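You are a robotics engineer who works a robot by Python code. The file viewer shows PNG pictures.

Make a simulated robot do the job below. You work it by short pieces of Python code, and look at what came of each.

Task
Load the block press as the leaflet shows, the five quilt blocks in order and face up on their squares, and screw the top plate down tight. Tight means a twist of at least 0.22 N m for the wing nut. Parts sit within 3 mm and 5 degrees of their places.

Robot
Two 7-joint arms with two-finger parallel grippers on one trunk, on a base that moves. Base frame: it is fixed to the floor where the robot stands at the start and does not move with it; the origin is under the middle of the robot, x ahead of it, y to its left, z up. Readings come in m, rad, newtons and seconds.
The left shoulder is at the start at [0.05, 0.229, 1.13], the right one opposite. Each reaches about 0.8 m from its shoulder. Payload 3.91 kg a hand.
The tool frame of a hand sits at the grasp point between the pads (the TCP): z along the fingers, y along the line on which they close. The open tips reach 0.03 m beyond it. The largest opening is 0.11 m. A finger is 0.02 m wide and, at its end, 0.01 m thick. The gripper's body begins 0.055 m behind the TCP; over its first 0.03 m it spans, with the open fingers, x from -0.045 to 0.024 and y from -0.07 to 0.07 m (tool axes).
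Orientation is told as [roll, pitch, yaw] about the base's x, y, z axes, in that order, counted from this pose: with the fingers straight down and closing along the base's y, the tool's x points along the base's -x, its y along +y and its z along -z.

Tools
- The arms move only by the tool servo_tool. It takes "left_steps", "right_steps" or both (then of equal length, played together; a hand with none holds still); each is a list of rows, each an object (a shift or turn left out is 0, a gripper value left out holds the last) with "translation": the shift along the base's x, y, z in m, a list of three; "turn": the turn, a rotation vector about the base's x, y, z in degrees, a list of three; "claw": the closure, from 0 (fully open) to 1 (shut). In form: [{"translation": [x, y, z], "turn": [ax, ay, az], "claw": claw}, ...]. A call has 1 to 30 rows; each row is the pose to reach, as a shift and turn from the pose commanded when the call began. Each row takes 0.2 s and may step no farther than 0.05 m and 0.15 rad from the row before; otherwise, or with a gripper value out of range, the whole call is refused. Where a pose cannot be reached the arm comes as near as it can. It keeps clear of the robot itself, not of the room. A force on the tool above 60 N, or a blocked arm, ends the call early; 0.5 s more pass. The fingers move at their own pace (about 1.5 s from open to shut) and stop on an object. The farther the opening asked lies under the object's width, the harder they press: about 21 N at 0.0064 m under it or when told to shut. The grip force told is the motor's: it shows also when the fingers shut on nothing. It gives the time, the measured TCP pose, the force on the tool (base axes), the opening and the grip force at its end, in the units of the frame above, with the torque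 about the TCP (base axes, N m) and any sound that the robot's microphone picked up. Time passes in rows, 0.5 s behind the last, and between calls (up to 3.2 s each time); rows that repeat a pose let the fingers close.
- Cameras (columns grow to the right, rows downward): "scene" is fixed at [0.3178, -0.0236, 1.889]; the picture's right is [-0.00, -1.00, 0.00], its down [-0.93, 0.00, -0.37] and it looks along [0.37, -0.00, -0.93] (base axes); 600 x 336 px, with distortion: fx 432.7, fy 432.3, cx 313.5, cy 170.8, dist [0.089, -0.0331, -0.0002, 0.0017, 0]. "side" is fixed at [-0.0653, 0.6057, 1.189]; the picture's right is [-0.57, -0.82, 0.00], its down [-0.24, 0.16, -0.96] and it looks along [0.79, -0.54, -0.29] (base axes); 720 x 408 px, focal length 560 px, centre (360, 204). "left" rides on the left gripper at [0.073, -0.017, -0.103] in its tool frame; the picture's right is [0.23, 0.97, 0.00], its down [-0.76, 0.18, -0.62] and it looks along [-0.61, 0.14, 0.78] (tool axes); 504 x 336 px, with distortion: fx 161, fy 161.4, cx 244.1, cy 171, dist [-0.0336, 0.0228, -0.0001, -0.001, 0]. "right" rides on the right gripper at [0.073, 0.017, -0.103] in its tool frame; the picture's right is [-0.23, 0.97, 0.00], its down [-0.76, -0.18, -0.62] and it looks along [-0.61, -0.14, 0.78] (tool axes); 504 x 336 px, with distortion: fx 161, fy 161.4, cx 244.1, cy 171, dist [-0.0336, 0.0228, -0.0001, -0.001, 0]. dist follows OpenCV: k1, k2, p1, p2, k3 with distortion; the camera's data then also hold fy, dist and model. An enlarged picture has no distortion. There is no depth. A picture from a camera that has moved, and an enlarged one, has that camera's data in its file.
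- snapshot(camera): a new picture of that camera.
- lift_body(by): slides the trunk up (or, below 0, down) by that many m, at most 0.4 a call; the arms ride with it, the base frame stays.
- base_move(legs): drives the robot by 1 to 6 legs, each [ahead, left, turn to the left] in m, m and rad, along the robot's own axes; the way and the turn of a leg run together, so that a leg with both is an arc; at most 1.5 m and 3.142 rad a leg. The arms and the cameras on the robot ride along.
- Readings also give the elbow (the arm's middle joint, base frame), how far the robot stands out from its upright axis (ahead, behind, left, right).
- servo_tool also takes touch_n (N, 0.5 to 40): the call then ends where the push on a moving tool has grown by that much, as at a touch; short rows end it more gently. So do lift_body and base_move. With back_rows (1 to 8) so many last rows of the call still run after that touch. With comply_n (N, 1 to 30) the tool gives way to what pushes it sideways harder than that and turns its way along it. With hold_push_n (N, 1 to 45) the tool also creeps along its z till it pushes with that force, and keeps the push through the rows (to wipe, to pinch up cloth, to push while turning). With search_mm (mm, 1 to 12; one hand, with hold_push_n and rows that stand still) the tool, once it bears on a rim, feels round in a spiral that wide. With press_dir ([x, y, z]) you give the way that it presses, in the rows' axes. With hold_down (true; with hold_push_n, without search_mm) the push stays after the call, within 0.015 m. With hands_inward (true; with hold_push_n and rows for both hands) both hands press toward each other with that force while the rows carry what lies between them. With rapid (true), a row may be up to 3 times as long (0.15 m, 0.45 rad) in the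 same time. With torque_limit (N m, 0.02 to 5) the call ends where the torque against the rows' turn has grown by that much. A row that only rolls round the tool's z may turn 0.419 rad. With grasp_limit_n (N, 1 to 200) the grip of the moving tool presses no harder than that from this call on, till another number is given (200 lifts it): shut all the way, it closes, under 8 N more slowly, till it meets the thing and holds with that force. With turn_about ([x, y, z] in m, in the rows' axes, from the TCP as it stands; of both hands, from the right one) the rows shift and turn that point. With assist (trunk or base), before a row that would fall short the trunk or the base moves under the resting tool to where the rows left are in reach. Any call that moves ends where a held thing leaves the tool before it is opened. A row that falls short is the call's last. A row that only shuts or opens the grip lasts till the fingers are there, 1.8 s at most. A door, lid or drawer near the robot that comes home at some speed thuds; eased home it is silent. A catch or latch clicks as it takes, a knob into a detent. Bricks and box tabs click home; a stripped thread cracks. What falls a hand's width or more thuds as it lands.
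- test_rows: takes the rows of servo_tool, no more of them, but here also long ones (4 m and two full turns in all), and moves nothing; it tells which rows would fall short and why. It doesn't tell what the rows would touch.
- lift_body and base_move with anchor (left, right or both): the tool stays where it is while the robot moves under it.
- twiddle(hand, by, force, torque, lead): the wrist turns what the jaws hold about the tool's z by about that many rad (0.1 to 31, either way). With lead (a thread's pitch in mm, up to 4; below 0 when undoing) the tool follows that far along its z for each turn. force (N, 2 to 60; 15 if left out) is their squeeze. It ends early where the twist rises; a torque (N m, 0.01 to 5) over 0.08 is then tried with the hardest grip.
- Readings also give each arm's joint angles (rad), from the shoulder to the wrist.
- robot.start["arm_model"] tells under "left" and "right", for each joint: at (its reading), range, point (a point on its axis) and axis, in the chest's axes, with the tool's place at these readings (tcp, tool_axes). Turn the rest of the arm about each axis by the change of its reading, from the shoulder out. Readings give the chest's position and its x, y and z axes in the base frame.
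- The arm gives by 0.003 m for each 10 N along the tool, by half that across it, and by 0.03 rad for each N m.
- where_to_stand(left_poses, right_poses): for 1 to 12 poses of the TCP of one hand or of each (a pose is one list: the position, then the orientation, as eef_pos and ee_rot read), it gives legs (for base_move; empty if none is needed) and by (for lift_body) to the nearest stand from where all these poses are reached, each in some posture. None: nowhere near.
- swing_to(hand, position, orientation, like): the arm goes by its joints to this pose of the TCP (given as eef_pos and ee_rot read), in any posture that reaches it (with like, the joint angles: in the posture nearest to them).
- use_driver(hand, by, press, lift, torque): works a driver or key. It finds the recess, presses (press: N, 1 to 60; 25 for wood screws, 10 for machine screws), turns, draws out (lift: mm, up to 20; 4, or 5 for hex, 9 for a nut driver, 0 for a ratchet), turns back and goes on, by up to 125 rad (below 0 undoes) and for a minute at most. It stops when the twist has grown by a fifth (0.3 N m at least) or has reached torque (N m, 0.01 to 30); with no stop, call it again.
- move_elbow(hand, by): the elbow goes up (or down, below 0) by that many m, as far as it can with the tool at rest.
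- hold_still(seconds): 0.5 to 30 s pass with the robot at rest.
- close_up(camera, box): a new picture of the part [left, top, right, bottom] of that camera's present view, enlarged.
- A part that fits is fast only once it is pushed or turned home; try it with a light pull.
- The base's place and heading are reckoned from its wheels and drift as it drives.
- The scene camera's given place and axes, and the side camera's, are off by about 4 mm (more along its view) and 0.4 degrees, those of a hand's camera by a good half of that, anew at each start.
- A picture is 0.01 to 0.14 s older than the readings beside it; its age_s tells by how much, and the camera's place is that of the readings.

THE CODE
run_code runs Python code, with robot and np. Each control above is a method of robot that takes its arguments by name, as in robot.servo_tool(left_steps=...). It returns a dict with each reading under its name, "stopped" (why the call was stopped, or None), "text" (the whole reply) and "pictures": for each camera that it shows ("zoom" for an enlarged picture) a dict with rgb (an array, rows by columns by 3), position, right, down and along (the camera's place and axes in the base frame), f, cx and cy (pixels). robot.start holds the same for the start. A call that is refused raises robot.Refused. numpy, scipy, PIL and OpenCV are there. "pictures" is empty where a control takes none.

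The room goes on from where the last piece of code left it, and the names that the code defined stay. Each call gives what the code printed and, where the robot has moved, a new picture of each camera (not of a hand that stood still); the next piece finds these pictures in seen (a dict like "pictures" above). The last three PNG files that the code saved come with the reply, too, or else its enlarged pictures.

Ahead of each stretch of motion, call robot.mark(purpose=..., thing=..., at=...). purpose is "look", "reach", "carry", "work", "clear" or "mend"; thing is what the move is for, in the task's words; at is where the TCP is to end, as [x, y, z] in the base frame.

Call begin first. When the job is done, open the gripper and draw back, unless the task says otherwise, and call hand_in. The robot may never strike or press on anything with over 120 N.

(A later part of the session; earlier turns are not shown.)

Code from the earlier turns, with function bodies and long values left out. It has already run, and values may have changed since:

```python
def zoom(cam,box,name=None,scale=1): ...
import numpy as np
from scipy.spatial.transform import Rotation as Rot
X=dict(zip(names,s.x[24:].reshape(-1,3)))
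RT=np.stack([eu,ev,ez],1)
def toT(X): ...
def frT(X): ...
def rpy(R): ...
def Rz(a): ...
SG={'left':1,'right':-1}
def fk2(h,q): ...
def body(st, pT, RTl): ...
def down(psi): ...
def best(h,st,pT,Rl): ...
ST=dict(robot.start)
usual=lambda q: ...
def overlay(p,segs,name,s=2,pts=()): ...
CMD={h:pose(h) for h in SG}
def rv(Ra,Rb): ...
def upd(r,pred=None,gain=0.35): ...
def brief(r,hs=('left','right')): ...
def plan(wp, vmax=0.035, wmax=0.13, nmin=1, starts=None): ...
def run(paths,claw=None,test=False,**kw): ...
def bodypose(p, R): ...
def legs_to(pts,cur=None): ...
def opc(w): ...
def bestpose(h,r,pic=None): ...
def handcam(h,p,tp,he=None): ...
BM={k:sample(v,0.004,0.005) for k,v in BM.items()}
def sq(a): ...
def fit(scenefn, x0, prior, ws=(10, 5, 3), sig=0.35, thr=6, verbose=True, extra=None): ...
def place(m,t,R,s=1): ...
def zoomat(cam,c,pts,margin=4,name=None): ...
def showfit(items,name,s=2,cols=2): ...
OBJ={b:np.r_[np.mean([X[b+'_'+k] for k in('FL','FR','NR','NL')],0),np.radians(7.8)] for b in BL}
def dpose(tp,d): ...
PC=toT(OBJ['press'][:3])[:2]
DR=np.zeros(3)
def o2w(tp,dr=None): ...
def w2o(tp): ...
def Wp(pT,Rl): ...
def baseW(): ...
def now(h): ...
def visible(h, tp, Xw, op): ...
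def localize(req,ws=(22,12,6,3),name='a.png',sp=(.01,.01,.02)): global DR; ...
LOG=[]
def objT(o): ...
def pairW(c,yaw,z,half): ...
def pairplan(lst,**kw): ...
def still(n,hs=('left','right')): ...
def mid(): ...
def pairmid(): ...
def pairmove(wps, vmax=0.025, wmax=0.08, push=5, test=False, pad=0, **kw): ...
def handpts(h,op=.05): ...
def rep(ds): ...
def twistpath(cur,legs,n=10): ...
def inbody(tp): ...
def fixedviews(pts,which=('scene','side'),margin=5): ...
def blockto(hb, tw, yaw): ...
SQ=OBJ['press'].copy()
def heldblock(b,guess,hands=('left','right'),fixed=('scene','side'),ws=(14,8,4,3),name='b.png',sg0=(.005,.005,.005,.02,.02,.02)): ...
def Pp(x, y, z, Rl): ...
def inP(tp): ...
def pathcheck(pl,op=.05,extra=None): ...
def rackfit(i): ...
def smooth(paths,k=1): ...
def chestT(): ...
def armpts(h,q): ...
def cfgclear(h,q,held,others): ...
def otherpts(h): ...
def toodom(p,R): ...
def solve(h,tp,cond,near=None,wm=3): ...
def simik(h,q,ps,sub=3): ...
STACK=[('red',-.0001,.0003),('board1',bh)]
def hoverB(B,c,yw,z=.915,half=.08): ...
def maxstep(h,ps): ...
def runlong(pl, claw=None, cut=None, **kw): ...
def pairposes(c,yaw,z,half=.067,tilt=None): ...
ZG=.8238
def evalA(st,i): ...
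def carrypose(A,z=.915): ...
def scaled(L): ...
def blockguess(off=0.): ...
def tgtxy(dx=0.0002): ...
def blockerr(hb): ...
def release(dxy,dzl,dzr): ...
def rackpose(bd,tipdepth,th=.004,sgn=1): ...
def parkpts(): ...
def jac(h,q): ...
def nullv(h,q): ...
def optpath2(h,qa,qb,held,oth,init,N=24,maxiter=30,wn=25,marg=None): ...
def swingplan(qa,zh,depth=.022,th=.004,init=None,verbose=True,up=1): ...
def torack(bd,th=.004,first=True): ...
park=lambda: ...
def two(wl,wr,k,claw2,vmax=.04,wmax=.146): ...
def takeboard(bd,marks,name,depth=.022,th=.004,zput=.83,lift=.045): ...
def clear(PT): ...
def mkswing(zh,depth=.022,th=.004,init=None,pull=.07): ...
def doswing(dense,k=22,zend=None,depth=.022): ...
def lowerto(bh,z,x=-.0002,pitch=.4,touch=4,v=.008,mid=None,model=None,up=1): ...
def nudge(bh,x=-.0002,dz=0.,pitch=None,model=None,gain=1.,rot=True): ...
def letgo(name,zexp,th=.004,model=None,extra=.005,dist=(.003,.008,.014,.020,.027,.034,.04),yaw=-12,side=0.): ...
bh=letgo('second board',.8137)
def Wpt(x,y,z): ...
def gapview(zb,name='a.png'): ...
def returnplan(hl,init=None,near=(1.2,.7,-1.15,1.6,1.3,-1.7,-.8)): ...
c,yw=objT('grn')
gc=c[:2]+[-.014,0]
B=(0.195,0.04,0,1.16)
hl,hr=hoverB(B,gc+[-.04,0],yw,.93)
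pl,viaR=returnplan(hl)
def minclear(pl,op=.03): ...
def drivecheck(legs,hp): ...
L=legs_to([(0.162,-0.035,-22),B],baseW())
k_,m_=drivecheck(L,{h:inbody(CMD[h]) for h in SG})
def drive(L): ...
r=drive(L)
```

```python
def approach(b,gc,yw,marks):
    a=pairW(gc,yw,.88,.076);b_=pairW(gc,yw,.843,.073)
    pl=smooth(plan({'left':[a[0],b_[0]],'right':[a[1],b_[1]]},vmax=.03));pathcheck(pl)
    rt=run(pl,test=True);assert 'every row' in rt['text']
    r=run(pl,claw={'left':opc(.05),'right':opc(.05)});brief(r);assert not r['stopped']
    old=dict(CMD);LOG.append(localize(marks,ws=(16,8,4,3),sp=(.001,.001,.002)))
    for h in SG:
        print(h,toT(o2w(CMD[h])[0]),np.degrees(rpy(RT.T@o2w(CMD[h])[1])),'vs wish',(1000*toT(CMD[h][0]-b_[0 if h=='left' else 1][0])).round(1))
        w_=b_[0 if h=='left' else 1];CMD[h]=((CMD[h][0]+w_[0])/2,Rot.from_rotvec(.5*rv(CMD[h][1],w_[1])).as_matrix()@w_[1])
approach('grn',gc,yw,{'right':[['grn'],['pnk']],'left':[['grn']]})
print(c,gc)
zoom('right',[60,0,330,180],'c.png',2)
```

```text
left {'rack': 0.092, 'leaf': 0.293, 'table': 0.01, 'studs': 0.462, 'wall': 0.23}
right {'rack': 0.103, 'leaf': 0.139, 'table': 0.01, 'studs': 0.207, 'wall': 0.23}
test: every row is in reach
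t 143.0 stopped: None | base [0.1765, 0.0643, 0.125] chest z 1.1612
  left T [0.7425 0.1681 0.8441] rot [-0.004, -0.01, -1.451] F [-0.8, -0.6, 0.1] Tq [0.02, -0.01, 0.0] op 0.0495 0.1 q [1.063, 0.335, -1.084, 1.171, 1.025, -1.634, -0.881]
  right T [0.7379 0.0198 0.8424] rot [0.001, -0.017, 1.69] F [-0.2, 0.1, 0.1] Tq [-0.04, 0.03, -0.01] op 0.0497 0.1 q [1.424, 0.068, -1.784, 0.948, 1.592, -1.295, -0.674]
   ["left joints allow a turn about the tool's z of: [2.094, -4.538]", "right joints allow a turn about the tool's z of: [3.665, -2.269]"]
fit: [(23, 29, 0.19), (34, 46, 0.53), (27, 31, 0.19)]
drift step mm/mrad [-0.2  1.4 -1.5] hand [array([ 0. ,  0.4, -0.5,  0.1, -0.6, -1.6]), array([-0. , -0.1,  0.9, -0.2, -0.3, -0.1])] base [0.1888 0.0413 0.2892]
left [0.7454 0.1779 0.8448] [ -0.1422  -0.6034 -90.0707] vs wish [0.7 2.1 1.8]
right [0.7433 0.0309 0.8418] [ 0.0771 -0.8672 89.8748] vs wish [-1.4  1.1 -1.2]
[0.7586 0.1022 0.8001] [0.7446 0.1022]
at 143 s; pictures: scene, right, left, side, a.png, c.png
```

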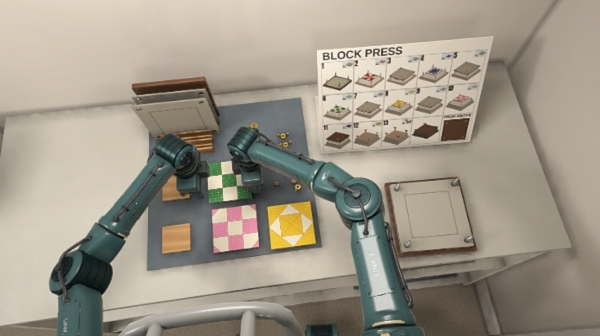

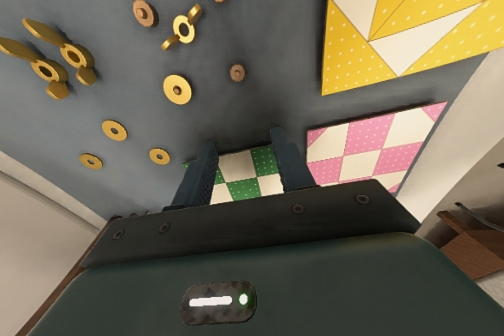

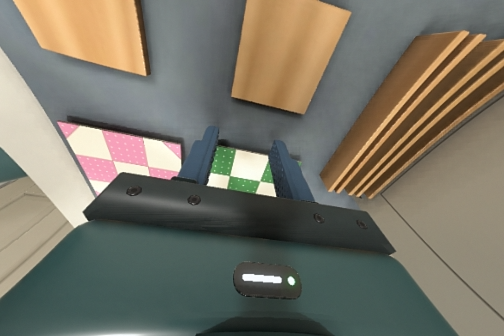

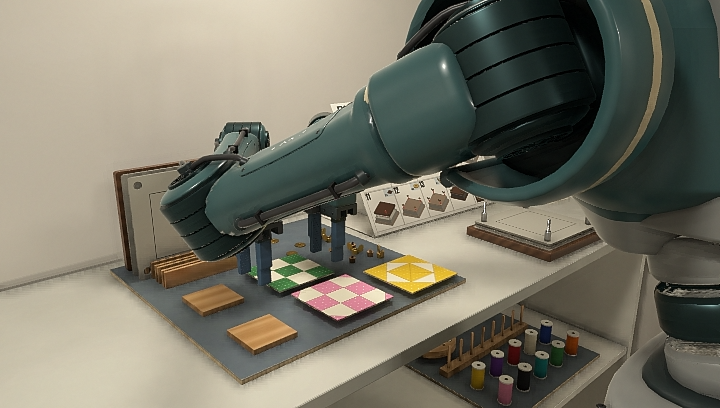

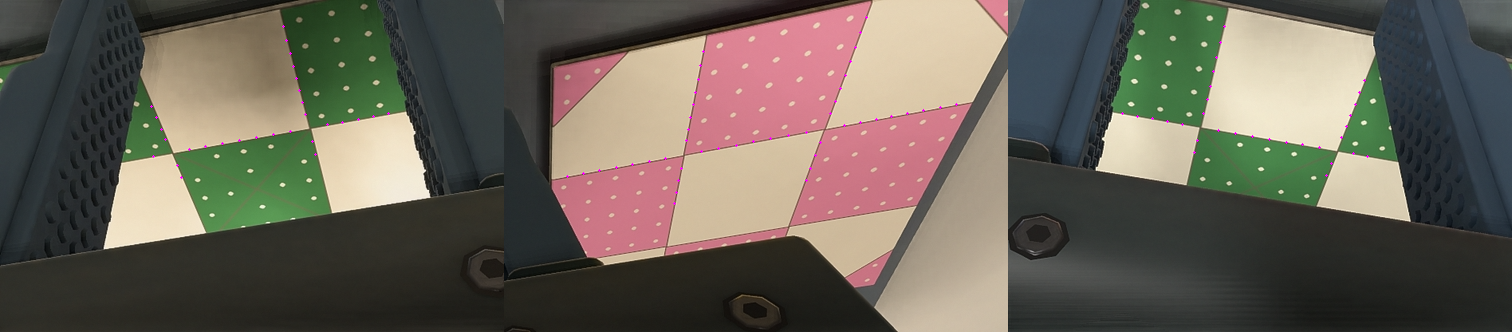

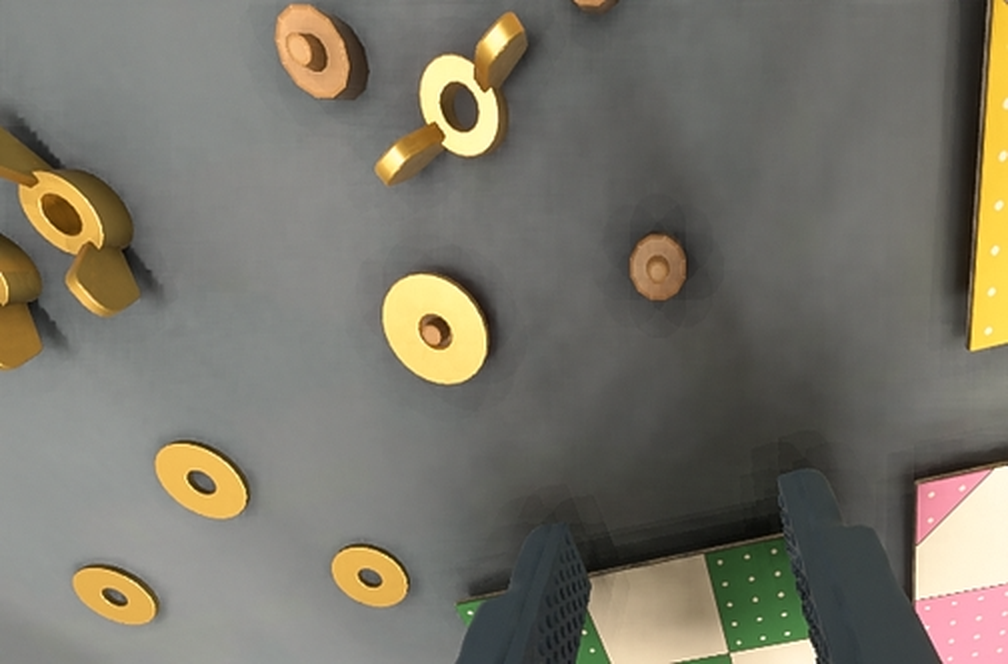

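```python
p_,tp_=now('right');tpw=o2w(LOG[-1][1]['right']);tpw=o2w(dpose(LOG[-1][1]['right'],LOG[-1][2][3:9]));camf=handcam('right',p_,tpw)
SMALL={}
for k in('n1','n2','n3','w1','w2','w3','w4'):
    z=zoomat('right',camf,[X[k]+[x,y,0] for x,y in sq(.02)],3);SMALL[k]=(z,handcam('right',z,tpw))
def squeeze(b,gc,yw):
    r=run(pairplan([(gc,yw,ZG,.072),(gc,yw,ZG,.0678)],vmax=.008));assert not r['stopped']
    robot.mark(purpose='work',thing=NAME[b],at=list(map(float,pairW(gc,yw,ZG,.067)[0][0])))
    r=run(still(5),hands_inward=True,hold_push_n=13,turn_about=mid());brief(r)
    for h in SG: CMD[h]=bestpose(h,ST,now(h)[0]);print(h,toT(o2w(CMD[h])[0]),np.degrees(rpy(RT.T@o2w(CMD[h])[1])))
    return heldblock(b,(OBJ[b][:3],Rz(OBJ[b][3])))
NAME={'grn':'green nine-patch quilt block','yel':'yellow quilt block','pnk':'pink quilt block'}
hb=squeeze('grn',gc,yw)
```

```text
t 146.3 stopped: None | base [0.1765, 0.0643, 0.125] chest z 1.1612
  left T [0.7412 0.1581 0.8231] rot [0.002, 0.005, -1.441] F [-1.0, 13.5, 1.5] Tq [0.35, 0.1, -0.08] op 0.0497 0.2 q [1.044, 0.298, -1.101, 1.129, 0.99, -1.602, -0.867]
  right T [0.7428 0.0241 0.8253] rot [0.001, 0.009, 1.692] F [0.5, -13.0, 1.5] Tq [-0.34, -0.01, 0.23] op 0.0502 0.3 q [1.384, 0.012, -1.785, 0.848, 1.569, -1.292, -0.709]
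   ["left joints allow a turn about the tool's z of: [2.094, -4.538]", "right joints allow a turn about the tool's z of: [3.665, -2.269]"]
left [0.745  0.1684 0.8239] [  0.0864   0.3151 -89.5101]
right [0.7477 0.0352 0.8245] [ 0.0591  0.4041 90.0501]
fit: [(63, 71, 0.29), (70, 70, 0.23), (15, 15, 0.05), (13, 13, 0.04)]
block [0.7589 0.1009 0.8   ] rpy [-0.02 -0.11  0.23] sd [0.06 0.03 0.03] hands [-0.6  0.1  1.2 -0.2 -0.5 -0.2 -0.7 -0.1  0.8  0.2 -0.1  0.1]
at 146 s; pictures: scene, right, left, side, b.png
```

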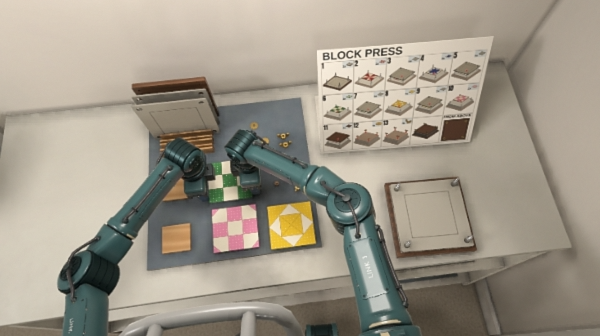

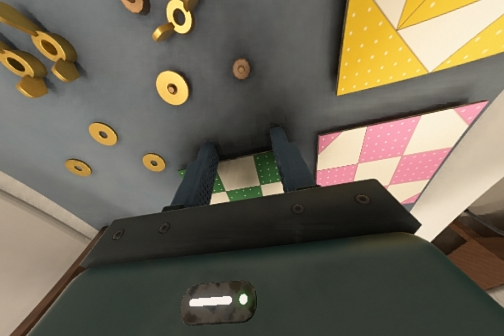

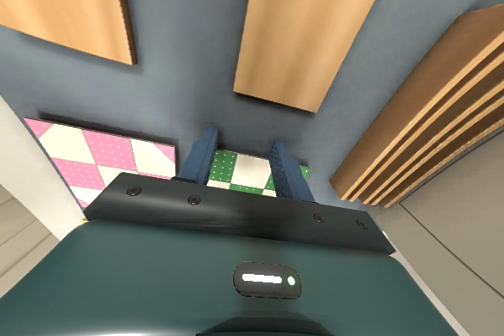

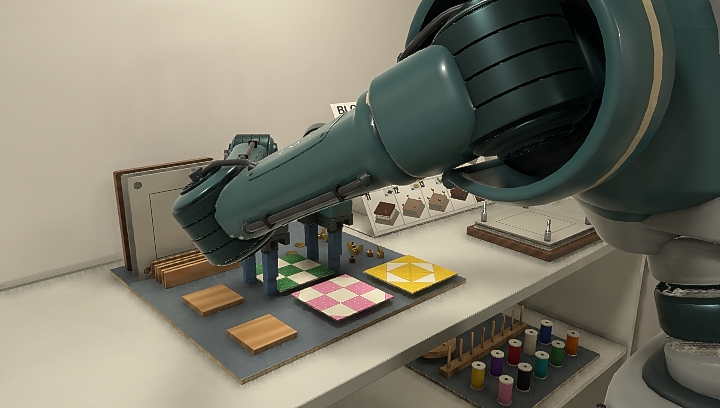

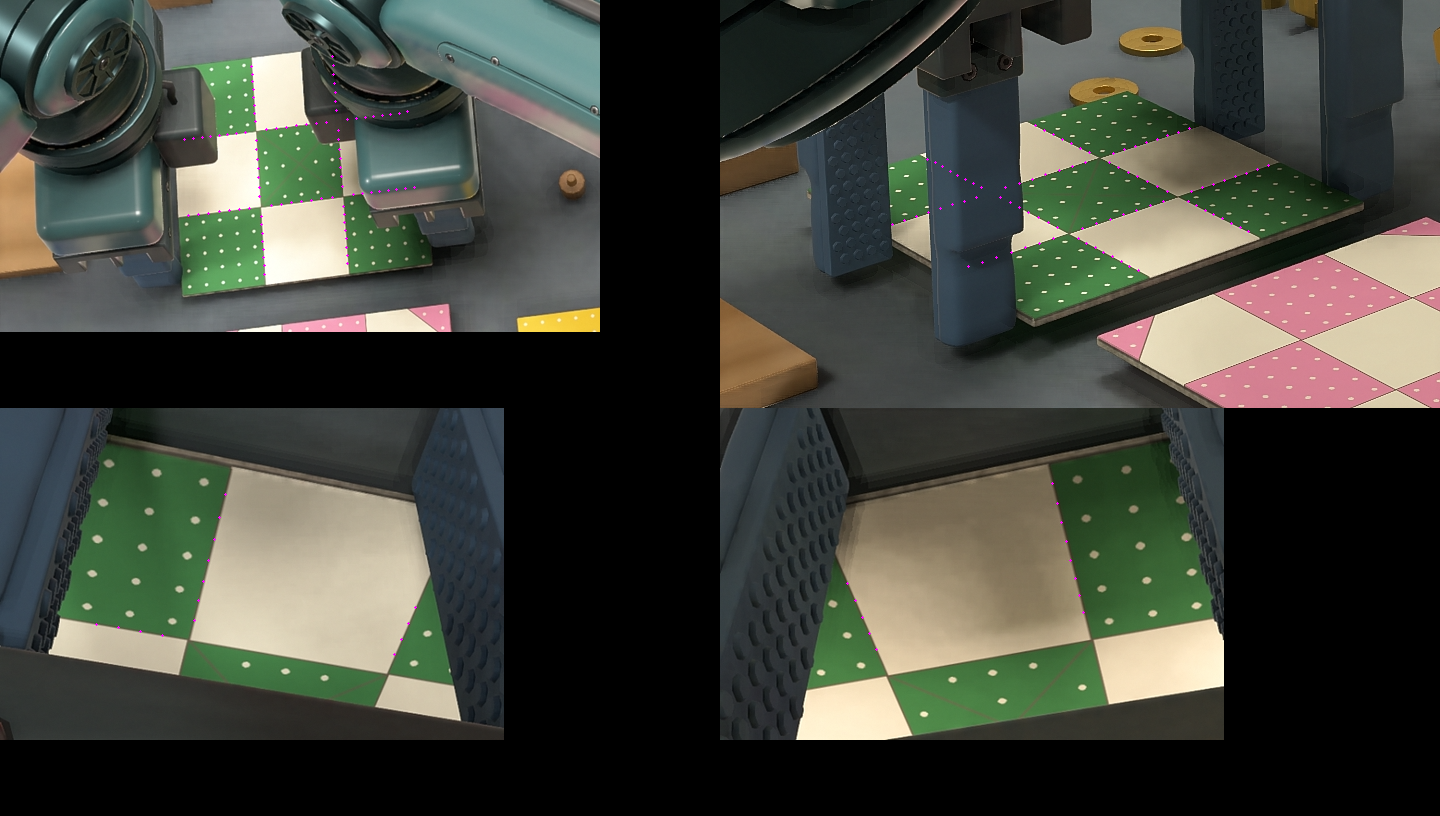

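```python
def carryto(b,A,off,via=None):
    p=body((*A[:3],0),[*(PC+[0,off]),.918],np.eye(3))[0];tg=bodypose(p,np.eye(3))[0];_,dy=carrypose(A);print(tg-pairmid(),np.degrees(dy))
    w=[(pairmid()+[0,0,.028],0.),(tg,dy)]
    rt=pairmove(w,test=True);assert 'every row' in rt['text']
    robot.mark(purpose='carry',thing=NAME[b],at=list(map(float,frT([*PC,OBJ['board'][2]+.031]))))
    r=pairmove(w,vmax=.011,wmax=.05,push=13);brief(r);assert not r['stopped'] and np.hypot(*r['left_wrist_force'][:2])>9
    L=legs_to(([via] if via else [])+[A],baseW());k_,m_=drivecheck(L,{h:inbody(CMD[h]) for h in SG});assert k_>.035 and m_>.025
    r=drive(L);brief(r);print(baseW());assert np.hypot(*r['left_wrist_force'][:2])>9
    LOG.append(localize({'left':[['board']],'right':[['board']]},ws=(30,16,8,4,3),sp=(.01,.01,.03)))
    hb=heldblock(b,blockguess(off));print(toT(blockguess(off)[0]));blockerr(hb);return hb
A=(0.158,-0.105,-54,1.16)
hb=carryto('grn',A,.0125,via=(0.16,-0.033,-25))
```

```text
[-0.0818  0.1152  0.0938] -38.05483035385431
test: every row is in reach
t 150.7 stopped: None | base [0.1765, 0.0642, 0.125] chest z 1.1612
  left T [0.7118 0.2712 0.9181] rot [0.004, 0.001, -2.104] F [8.1, 11.6, 0.6] Tq [0.31, -0.15, 0.04] op 0.0497 0.6 q [1.112, 0.672, -1.031, 1.485, 1.192, -1.761, -1.548]
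  right T [0.6312 0.1649 0.9162] rot [0.001, 0.007, 1.035] F [-8.0, -11.6, 0.1] Tq [-0.3, 0.15, 0.17] op 0.0503 0.7 q [1.511, -0.185, -1.677, 1.126, 1.564, -1.464, 0.403]
   ["left joints allow a turn about the tool's z of: [1.396, -4.712]", "right joints allow a turn about the tool's z of: [2.618, -3.316]"]
{'rack': 0.071, 'leaf': 0.084, 'table': 0.084, 'studs': 0.031, 'wall': 0.199}
knee clearance 0.055
t 154.1 stopped: None | base [0.1643, -0.0822, -0.798] chest z 1.1606
  left T [ 0.654  -0.3848  0.9175] rot [0.001, 0.001, -3.027] F [14.2, 1.2, 0.4] Tq [-0.02, -0.3, -0.06] op 0.0497 0.3 q [1.114, 0.67, -1.033, 1.482, 1.19, -1.763, -1.552]
  right T [ 0.5208 -0.3851  0.9166] rot [0.003, 0.007, 0.112] F [-13.5, -0.6, -0.9] Tq [0.04, 0.35, 0.11] op 0.0503 0.7 q [1.511, -0.185, -1.677, 1.124, 1.566, -1.464, 0.401]
[  0.1591  -0.1027 -52.5948]
fit: [(113, 133, 0.16), (127, 171, 0.32)]
drift step mm/mrad [ -0.8  -0.8 -12.4] hand [array([-0.7,  0.3, -0.3,  0.4, -0.1, -0.5]), array([ 0.7, -0.3, -0.5, -0.2,  0.3,  0.3])] base [  0.1582  -0.1034 -53.3061]
fit: [(41, 48, 0.31), (74, 74, 0.1), (24, 24, 0.14), (13, 13, 0.06)]
block [ 0.5944 -0.3968  0.8935] rpy [  0.85  -0.44 -91.07] sd [0.06 0.08 0.03] hands [ 1.2  0.5  1.6 -1.3  0.1  0.3 -0.   0.2  1.2 -0.3 -0.4 -0. ]
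[ 0.5946 -0.3965  0.8933]
block in press axes [-0.      0.011   0.8935] yaw 1.0
at 154 s; pictures: scene, right, left, side, a.png, b.png
```

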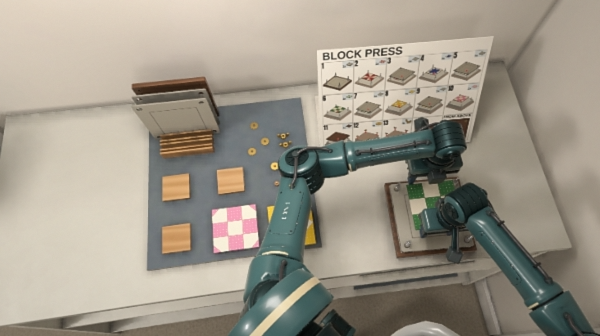

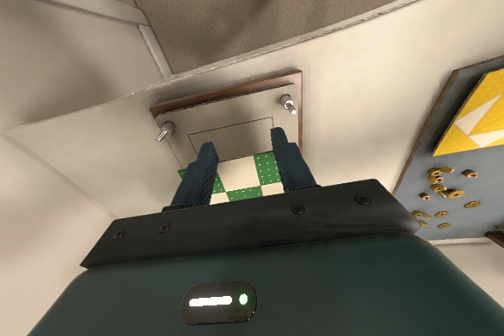

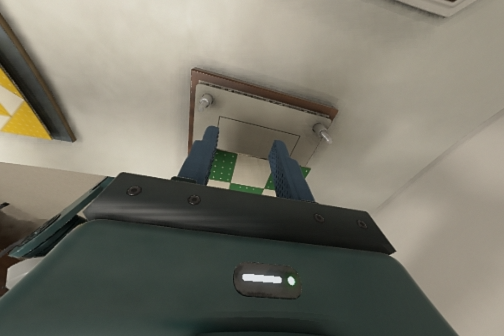

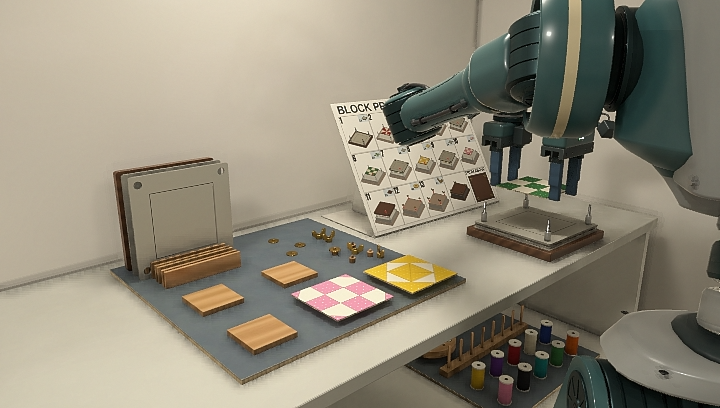

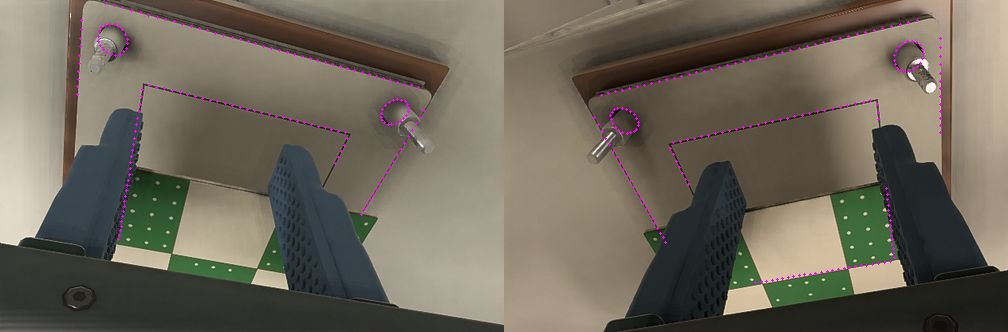

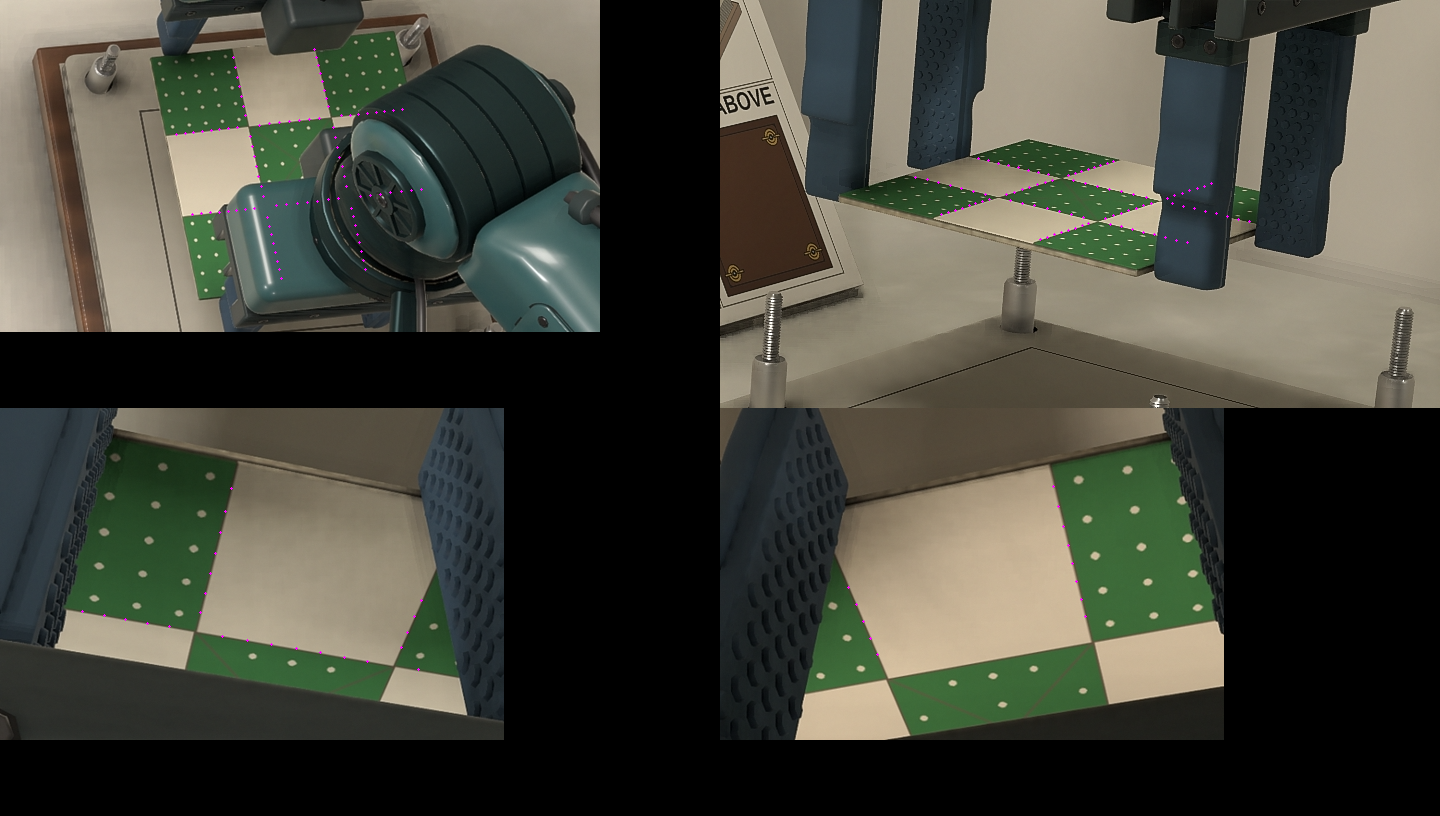

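```python
def heldblock(b,guess,hands=('left','right'),fixed=('scene','side'),ws=(14,8,4,3),name='b.png',sg0=(.005,.005,.005,.02,.02,.02)):
    global HANDZ
    m=BM[b];Xw=place(m,*guess)[0];vs=[]
    for p,cam in fixedviews([guess[0]+guess[1]@[x,y,0] for x,y in sq(.06)],fixed): vs.append((p,lambda x,cam=cam:cam,m))
    for i,h in enumerate(SG):
        if not hands or h not in hands: continue
        p,tp=now(h);tp=o2w(CMD[h]);ok=visible(h,tp,Xw,ST[h+'_opening'])
        if ok.sum()<6: continue
        z=zoomat(h,handcam(h,p,tp),Xw[ok],8)
        vs.append((z,lambda x,h=h,z=z,tp=tp,i=i:handcam(h,z,dpose(tp,x[6+6*i:12+6*i])),tuple(a[ok] for a in m)))
    scn=lambda x:[(p,f(x),*place(mm,*dpose(guess,x[:6]))) for p,f,mm in vs]
    sg=np.r_[sg0,([.001]*3+[.002]*3)*2]
    x,sd=fit(scn,np.zeros(18),lambda x:x/sg,ws=ws,sig=.5)
    if name: showfit(scn(x),name,1,2)
    HANDZ={h:CMD[h][0][2]+x[8+6*i] for i,h in enumerate(SG)}
    t,R=dpose(guess,x[:6]);print('block',toT(t),'rpy',np.degrees(Rot.from_matrix(RT.T@R).as_euler('xyz')).round(2),'hand z',HANDZ)
    return t,R
def release(dxy,dzl,dzr):
    Ro=Rz(SQ[3]-DR[2]);out={}
    for h,s,dz in(('left',1,dzl),('right',-1,dzr)):
        t,R=CMD[h];d=np.array([*dxy,dz]);ps=[(t+Ro@(d*f),R) for f in(.5,1)]
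        ps+=[(t+Ro@(d+[s*o,0,0]),R) for o in(.0015,.003,.0045,.006,.008,.0105)];out[h]=ps
    return run(out)
def setblock(b,hb,off):
    zt=OBJ['board'][2];T_=tgtxy()
    w=[blockto(hb,[*T_,hb[0][2]-.017],SQ[3]),blockto(hb,[*T_,zt+.0105],SQ[3])]
    rt=pairmove(w,test=True);assert 'every row' in rt['text']
    r=pairmove(w,vmax=.009,push=13);brief(r);assert not r['stopped'] and np.hypot(*r['left_wrist_force'][:2])>9
    hb=heldblock(b,blockguess(off),name=None);blockerr(hb)
    d=(Rz(SQ[3]).T@np.r_[T_-hb[0][:2],0])[:2];assert np.linalg.norm(d)<.003
    r=release(.7*d,zt+.0318-HANDZ['left'],zt+.0315-HANDZ['right']);brief(r)
    hb=heldblock(b,(np.r_[T_,zt+.003],Rz(SQ[3])));blockerr(hb)
    for h in SG: print(h,inP(o2w(CMD[h])))
    return hb
hb=setblock('grn',hb,.0125)
```

```text
test: every row is in reach
t 156.9 stopped: None | base [0.1643, -0.0823, -0.798] chest z 1.1606
  left T [ 0.6537 -0.3982  0.8489] rot [0.003, 0.001, -3.048] F [15.1, -0.3, 0.3] Tq [0.01, -0.36, 0.0] op 0.0497 0.6 q [1.028, 0.613, -1.082, 1.368, 1.11, -1.621, -1.614]
  right T [ 0.521  -0.3947  0.8459] rot [0.004, 0.002, 0.09] F [-14.3, 0.1, 0.9] Tq [0.0, 0.35, 0.18] op 0.0503 1.1 q [1.381, -0.197, -1.738, 1.037, 1.478, -1.368, 0.37]
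   ["left joints allow a turn about the tool's z of: [1.396, -5.061]", "right joints allow a turn about the tool's z of: [2.618, -3.316]"]
fit: [(44, 51, 0.26), (73, 75, 0.14), (24, 24, 0.09), (13, 13, 0.05)]
block [ 0.5936 -0.4074  0.8242] rpy [  0.94  -0.43 -92.21] hand z {'left': np.float64(0.8502612125654154), 'right': np.float64(0.8483803148851374)}
block in press axes [-0.0005  0.0003  0.8242] yaw -0.13
t 159.7 stopped: None | base [0.1643, -0.0823, -0.798] chest z 1.1606
  left T [ 0.6588 -0.4007  0.8441] rot [-0.001, -0.017, -3.055] F [0.7, 0.3, 0.0] Tq [0.02, 0.0, 0.02] op 0.0491 0.1 q [1.03, 0.602, -1.08, 1.321, 1.122, -1.611, -1.655]
  right T [ 0.5152 -0.3938  0.8457] rot [0.003, -0.016, 0.084] F [-0.6, 0.5, -0.9] Tq [-0.02, -0.03, 0.0] op 0.0499 0.0 q [1.379, -0.168, -1.74, 1.094, 1.457, -1.349, 0.407]
   ["left joints allow a turn about the tool's z of: [1.396, -5.585]", "right joints allow a turn about the tool's z of: [2.618, -3.316]"]
fit: [(55, 60, 0.36), (72, 72, 0.13), (13, 13, 0.03), (27, 27, 0.11)]
block [ 0.5938 -0.4089  0.8165] rpy [ 0.03  0.02 -2.34] hand z {'left': np.float64(0.8453539064212903), 'right': np.float64(0.8467906050712052)}
block in press axes [-0.0002 -0.0011  0.8165] yaw -0.27
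left (array([0.0717, 0.0113, 0.8441]), array([ -0.0573,  -0.974 , 179.4514]))
right (array([-0.072 ,  0.0126,  0.8457]), array([ 0.1719, -0.9167, -0.6971]))
at 160 s; pictures: scene, right, left, side, b.png
```

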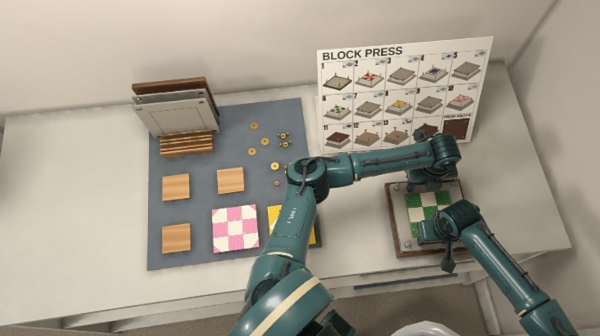

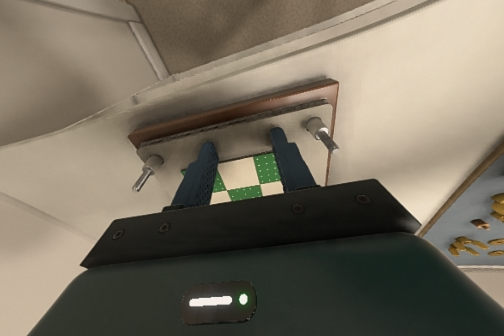

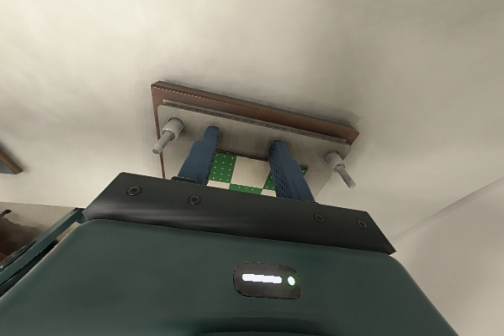

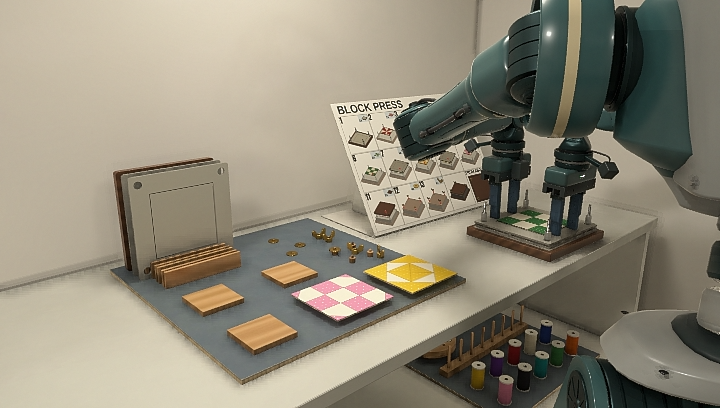

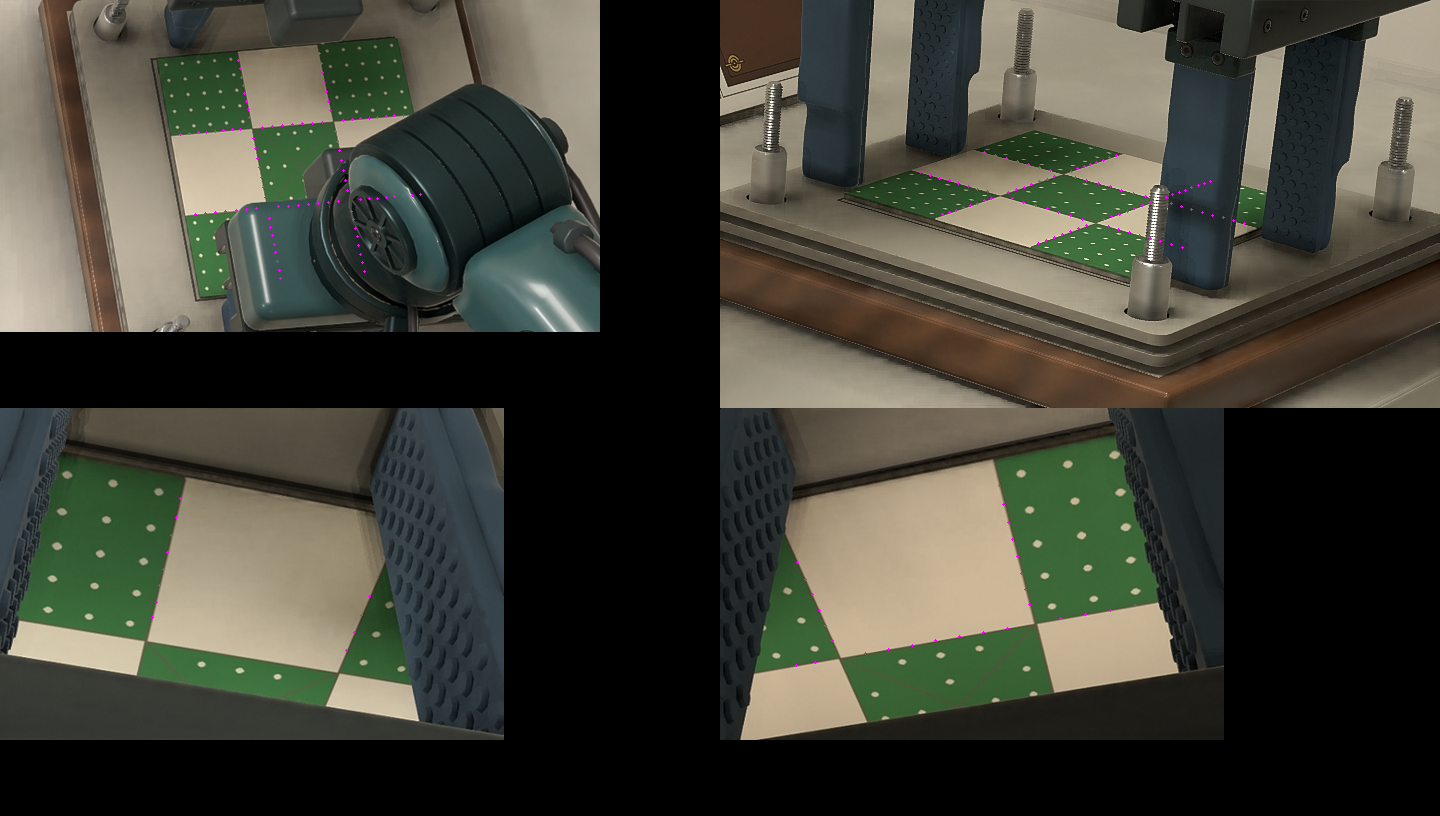

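```python
STACK.append(('grn',-.0002,-.0011))
bd=rackfit(2)
def torack2(bd,th=.004):
    Ro=Rz(SQ[3]-DR[2]);(tl,Rl),(tr,Rr)=CMD['left'],CMD['right']
    hov=rackpose(bd,-.022,th,-1);hT=toT(o2w(hov)[0])
    wl=[(tl+Ro@[.002,0,.008],Rl),Pp(.076,.008,.892,down(181)),Pp(.078,.06,.935,down(188)),Wp([.73,-.04,1.01],down(-128)),Wp([hT[0]-.03,.19,1.035],down(-92)),hov]
    wr=[(tr+Ro@[-.002,0,.008],Rr),Pp(-.076,.008,.892,down(0)),Pp(-.13,-.01,.935,down(8)),park(),park(),park()]
    return smooth(plan({'left':wl,'right':wr},vmax=.036))
pl=torack2(bd);print(len(pl['left']));pathcheck(pl)
Qs=simik('left',ST['left_joint angles'],pl['left'],2);print(Qs[-1].round(2))
gp=rackpose(bd,.022,sgn=-1);up=(gp[0]+[0,0,.045],gp[1]);back=w2o((o2w(up)[0]+frT([-.07,-.03,.012]),o2w(up)[1]))
Q2=simik('left',Qs[-1],[gp,up,back],6);print(Q2.round(2))
RACK=[[.934,.118,.78],[.98,.30,.969]]
initN=[[1.0,1.8,-.7,1.9,1.6,-1.6,-1.0],[.9,1.3,-.6,2.1,1.0,-1.4,-.6],[.6,.7,-.7,2.0,0,-1.2,-.4],[.45,.15,-.95,1.7,-.9,-1.6,-.2]]
dense,viaN=swingplan(Q2[-1],.882,init=initN)
print(len(plan({'left':dense},vmax=.04,wmax=.145,starts={'left':back})['left']))
```

```text
fit: [(285, 338, 0.34), (209, 342, 0.64)]
board [0.9116 0.2093 0.8779] [-0.0076 -0.0524 -0.0004]
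25
left {'rack': 0.021, 'leaf': 0.093, 'table': 0.043, 'studs': 0.017, 'wall': 0.062}
right {'rack': 0.558, 'leaf': 0.269, 'table': 0.045, 'studs': 0.02, 'wall': 0.171}
[ 0.72  1.71 -0.76  0.7   1.66 -1.62 -1.6 ]
[[ 0.72  1.71 -0.97  0.73  1.82 -1.48 -1.6 ]
 [ 0.72  1.71 -0.75  0.7   1.66 -1.63 -1.6 ]
 [ 0.84  2.04 -1.11  1.29  1.93 -1.46 -1.34]]
cost 26.03124869631185
[0.82 0.02 1.07] [ 0.06  0.02 -1.  ] [ 0.72  1.93 -0.71  1.62  1.79 -1.57 -0.92] [0.58 0.21 1.24] {'rack': 0.09, 'leaf': 0.099, 'table': 0.045, 'studs': 0.305, 'wall': 0.156, 'arm': 0.174, 'self': 0.382, 'other': 0.662}
[ 0.77 -0.08  1.09] [ 0.19 -0.04 -0.98] [ 0.65  1.77 -0.41  1.91  1.64 -1.64 -0.59] [0.61 0.19 1.21] {'rack': 0.16, 'leaf': 0.07, 'table': 0.068, 'studs': 0.194, 'wall': 0.218, 'arm': 0.251, 'self': 0.301, 'other': 0.55}
[ 0.72 -0.17  1.08] [ 0.29 -0.22 -0.93] [ 0.65  1.55 -0.3   2.12  1.47 -1.62 -0.44] [0.63 0.16 1.16] {'rack': 0.268, 'leaf': 0.066, 'table': 0.06, 'studs': 0.096, 'wall': 0.236, 'arm': 0.298, 'self': 0.228, 'other': 0.466}
[ 0.69 -0.26  1.07] [ 0.32 -0.5  -0.8 ] [ 0.66  1.32 -0.34  2.23  1.21 -1.46 -0.41] [0.65 0.12 1.11] {'rack': 0.364, 'leaf': 0.061, 'table': 0.077, 'studs': 0.09, 'wall': 0.247, 'arm': 0.242, 'self': 0.191, 'other': 0.382}
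[ 0.68 -0.35  1.05] [ 0.34 -0.76 -0.55] [ 0.6   1.09 -0.43  2.2   0.81 -1.14 -0.44] [0.65 0.07 1.05] {'rack': 0.416, 'leaf': 0.06, 'table': 0.1, 'studs': 0.116, 'wall': 0.231, 'arm': 0.182, 'self': 0.187, 'other': 0.327}
[ 0.67 -0.42  1.03] [ 0.4  -0.87 -0.29] [ 0.52  0.81 -0.55  2.08  0.27 -0.9  -0.43] [0.62 0.02 0.98] {'rack': 0.462, 'leaf': 0.064, 'table': 0.125, 'studs': 0.118, 'wall': 0.145, 'arm': 0.114, 'self': 0.194, 'other': 0.29}
[ 0.62 -0.49  1.  ] [ 0.55 -0.83 -0.12] [ 0.48  0.43 -0.64  1.94 -0.34 -0.92 -0.36] [ 0.55 -0.05  0.91] {'rack': 0.552, 'leaf': 0.087, 'table': 0.127, 'studs': 0.092, 'wall': 0.083, 'arm': 0.051, 'self': 0.21, 'other': 0.246}
[ 0.57 -0.51  0.99] [ 0.76 -0.64 -0.05] [ 0.45  0.11 -0.74  1.78 -0.87 -1.16 -0.23] [ 0.48 -0.11  0.89] {'rack': 0.621, 'leaf': 0.11, 'table': 0.112, 'studs': 0.071, 'wall': 0.077, 'arm': 0.048, 'self': 0.198, 'other': 0.154}
[ 0.54 -0.48  0.94] [ 0.93 -0.35 -0.06] [ 0.38 -0.04 -0.83  1.62 -1.21 -1.48 -0.16] [ 0.42 -0.12  0.88] {'rack': 0.607, 'leaf': 0.117, 'table': 0.066, 'studs': 0.044, 'wall': 0.15, 'arm': 0.046, 'self': 0.166, 'other': 0.086}
[ 0.5  -0.4   0.88] [ 1.   -0.04  0.  ] [ 0.25 -0.11 -0.9   1.45 -1.47 -1.81 -0.12] [ 0.39 -0.11  0.87] {'rack': 0.502, 'leaf': 0.15, 'table': 0.011, 'studs': 0.025, 'wall': 0.276, 'arm': 0.059, 'self': 0.122, 'other': 0.086}
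29
at 160 s; pictures: none, as the robot has not moved
```

```python
def rackpose(bd,tipdepth,th=.004,sgn=-1):
    t,R=bd;p=t+R@[0,.09-tipdepth+.03,-th/2];z=-R[:,1];y=sgn*R[:,2];return w2o((p,np.stack([np.cross(y,z),y,z],1)))
rt=run(pl,test=True);assert 'every row' in rt['text']
robot.mark(purpose='reach',thing='third board',at=list(map(float,rackpose(bd,.022)[0])))
n=len(pl['left']);r=run(pl,claw={'left':[None]*8+[opc(.016)]*(n-8)});brief(r);assert not r['stopped']
hb=heldblock('grn',(np.r_[tgtxy(),OBJ['board'][2]+.003],Rz(SQ[3])),hands=None,name=None);blockerr(hb)
r=takeboard(bd,[['pnk'],['yel']],'third board',zput=.833)
zoom('left',[252,0,504,200],'c.png',2)
```

```text
test: every row is in reach
t 165.2 stopped: None | base [0.1643, -0.0823, -0.798] chest z 1.1602
  left T [0.9071 0.2113 1.0184] rot [-0.001, 0.001, -1.435] F [-1.0, 0.4, 1.0] Tq [-0.03, 0.0, 0.0] op 0.0164 0.0 q [0.73, 1.71, -0.773, 0.7, 1.667, -1.628, -1.6]
  right T [ 0.2161 -0.5278  1.0208] rot [-0.005, 0.001, 0.777] F [-0.6, 0.6, 0.0] Tq [0.02, -0.01, 0.01] op 0.0499 0.2 q [1.705, 0.948, -1.545, 2.124, 1.705, -1.642, -0.393]
   ["left joints allow a turn about the tool's z of: [1.396, -4.538]", "right joints allow a turn about the tool's z of: [3.316, -2.618]"]
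fit: [(90, 90, 0.31), (88, 88, 0.13)]
block [ 0.5938 -0.4089  0.8165] rpy [ 0.04 -0.01 -2.31] hand z {'left': np.float64(1.0193557967505498), 'right': np.float64(1.02028)}
block in press axes [-0.0002 -0.0011  0.8165] yaw -0.23
fit: [(68, 90, 0.38), (28, 28, 0.43)]
drift step mm/mrad [-1.8  1.9 -4.7] hand [array([-0.1,  0.1, -0.3,  0.1, -0.4, -1.2])] base [  0.1567  -0.1014 -53.5776]
[0.9126 0.2121 1.0186] [0.9135 0.2094 0.9759]
t 167.4 stopped: None | base [0.1643, -0.0823, -0.798] chest z 1.1602
  left T [0.9071 0.2054 0.976 ] rot [0.005, -0.001, -1.434] F [-0.6, 0.4, 0.1] Tq [0.01, 0.02, -0.01] op 0.0164 0.1 q [0.731, 1.714, -0.983, 0.747, 1.826, -1.478, -1.581]
   ["left joints allow a turn about the tool's z of: [1.396, -4.538]"]
t 168.0 stopped: None | base [0.1643, -0.0823, -0.798] chest z 1.1602
  left T [0.9069 0.2054 0.976 ] rot [0.005, -0.001, -1.434] F [-0.8, 0.7, 0.3] Tq [0.0, 0.05, 0.01] op 0.0037 21.0 q [0.731, 1.714, -0.983, 0.745, 1.824, -1.48, -1.581]
   ["left joints allow a turn about the tool's z of: [1.396, -4.538]"]
t 170.3 stopped: None | base [0.1643, -0.0823, -0.798] chest z 1.1602
  left T [0.9095 0.2055 1.0206] rot [0.007, 0.0, -1.434] F [-0.5, 0.1, -0.7] Tq [0.01, -0.03, 0.0] op 0.0036 20.9 q [0.731, 1.71, -0.763, 0.712, 1.66, -1.625, -1.588]
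   ["left joints allow a turn about the tool's z of: [1.396, -4.538]"]
at 170 s; pictures: scene, right, left, side, a.png, c.png
```

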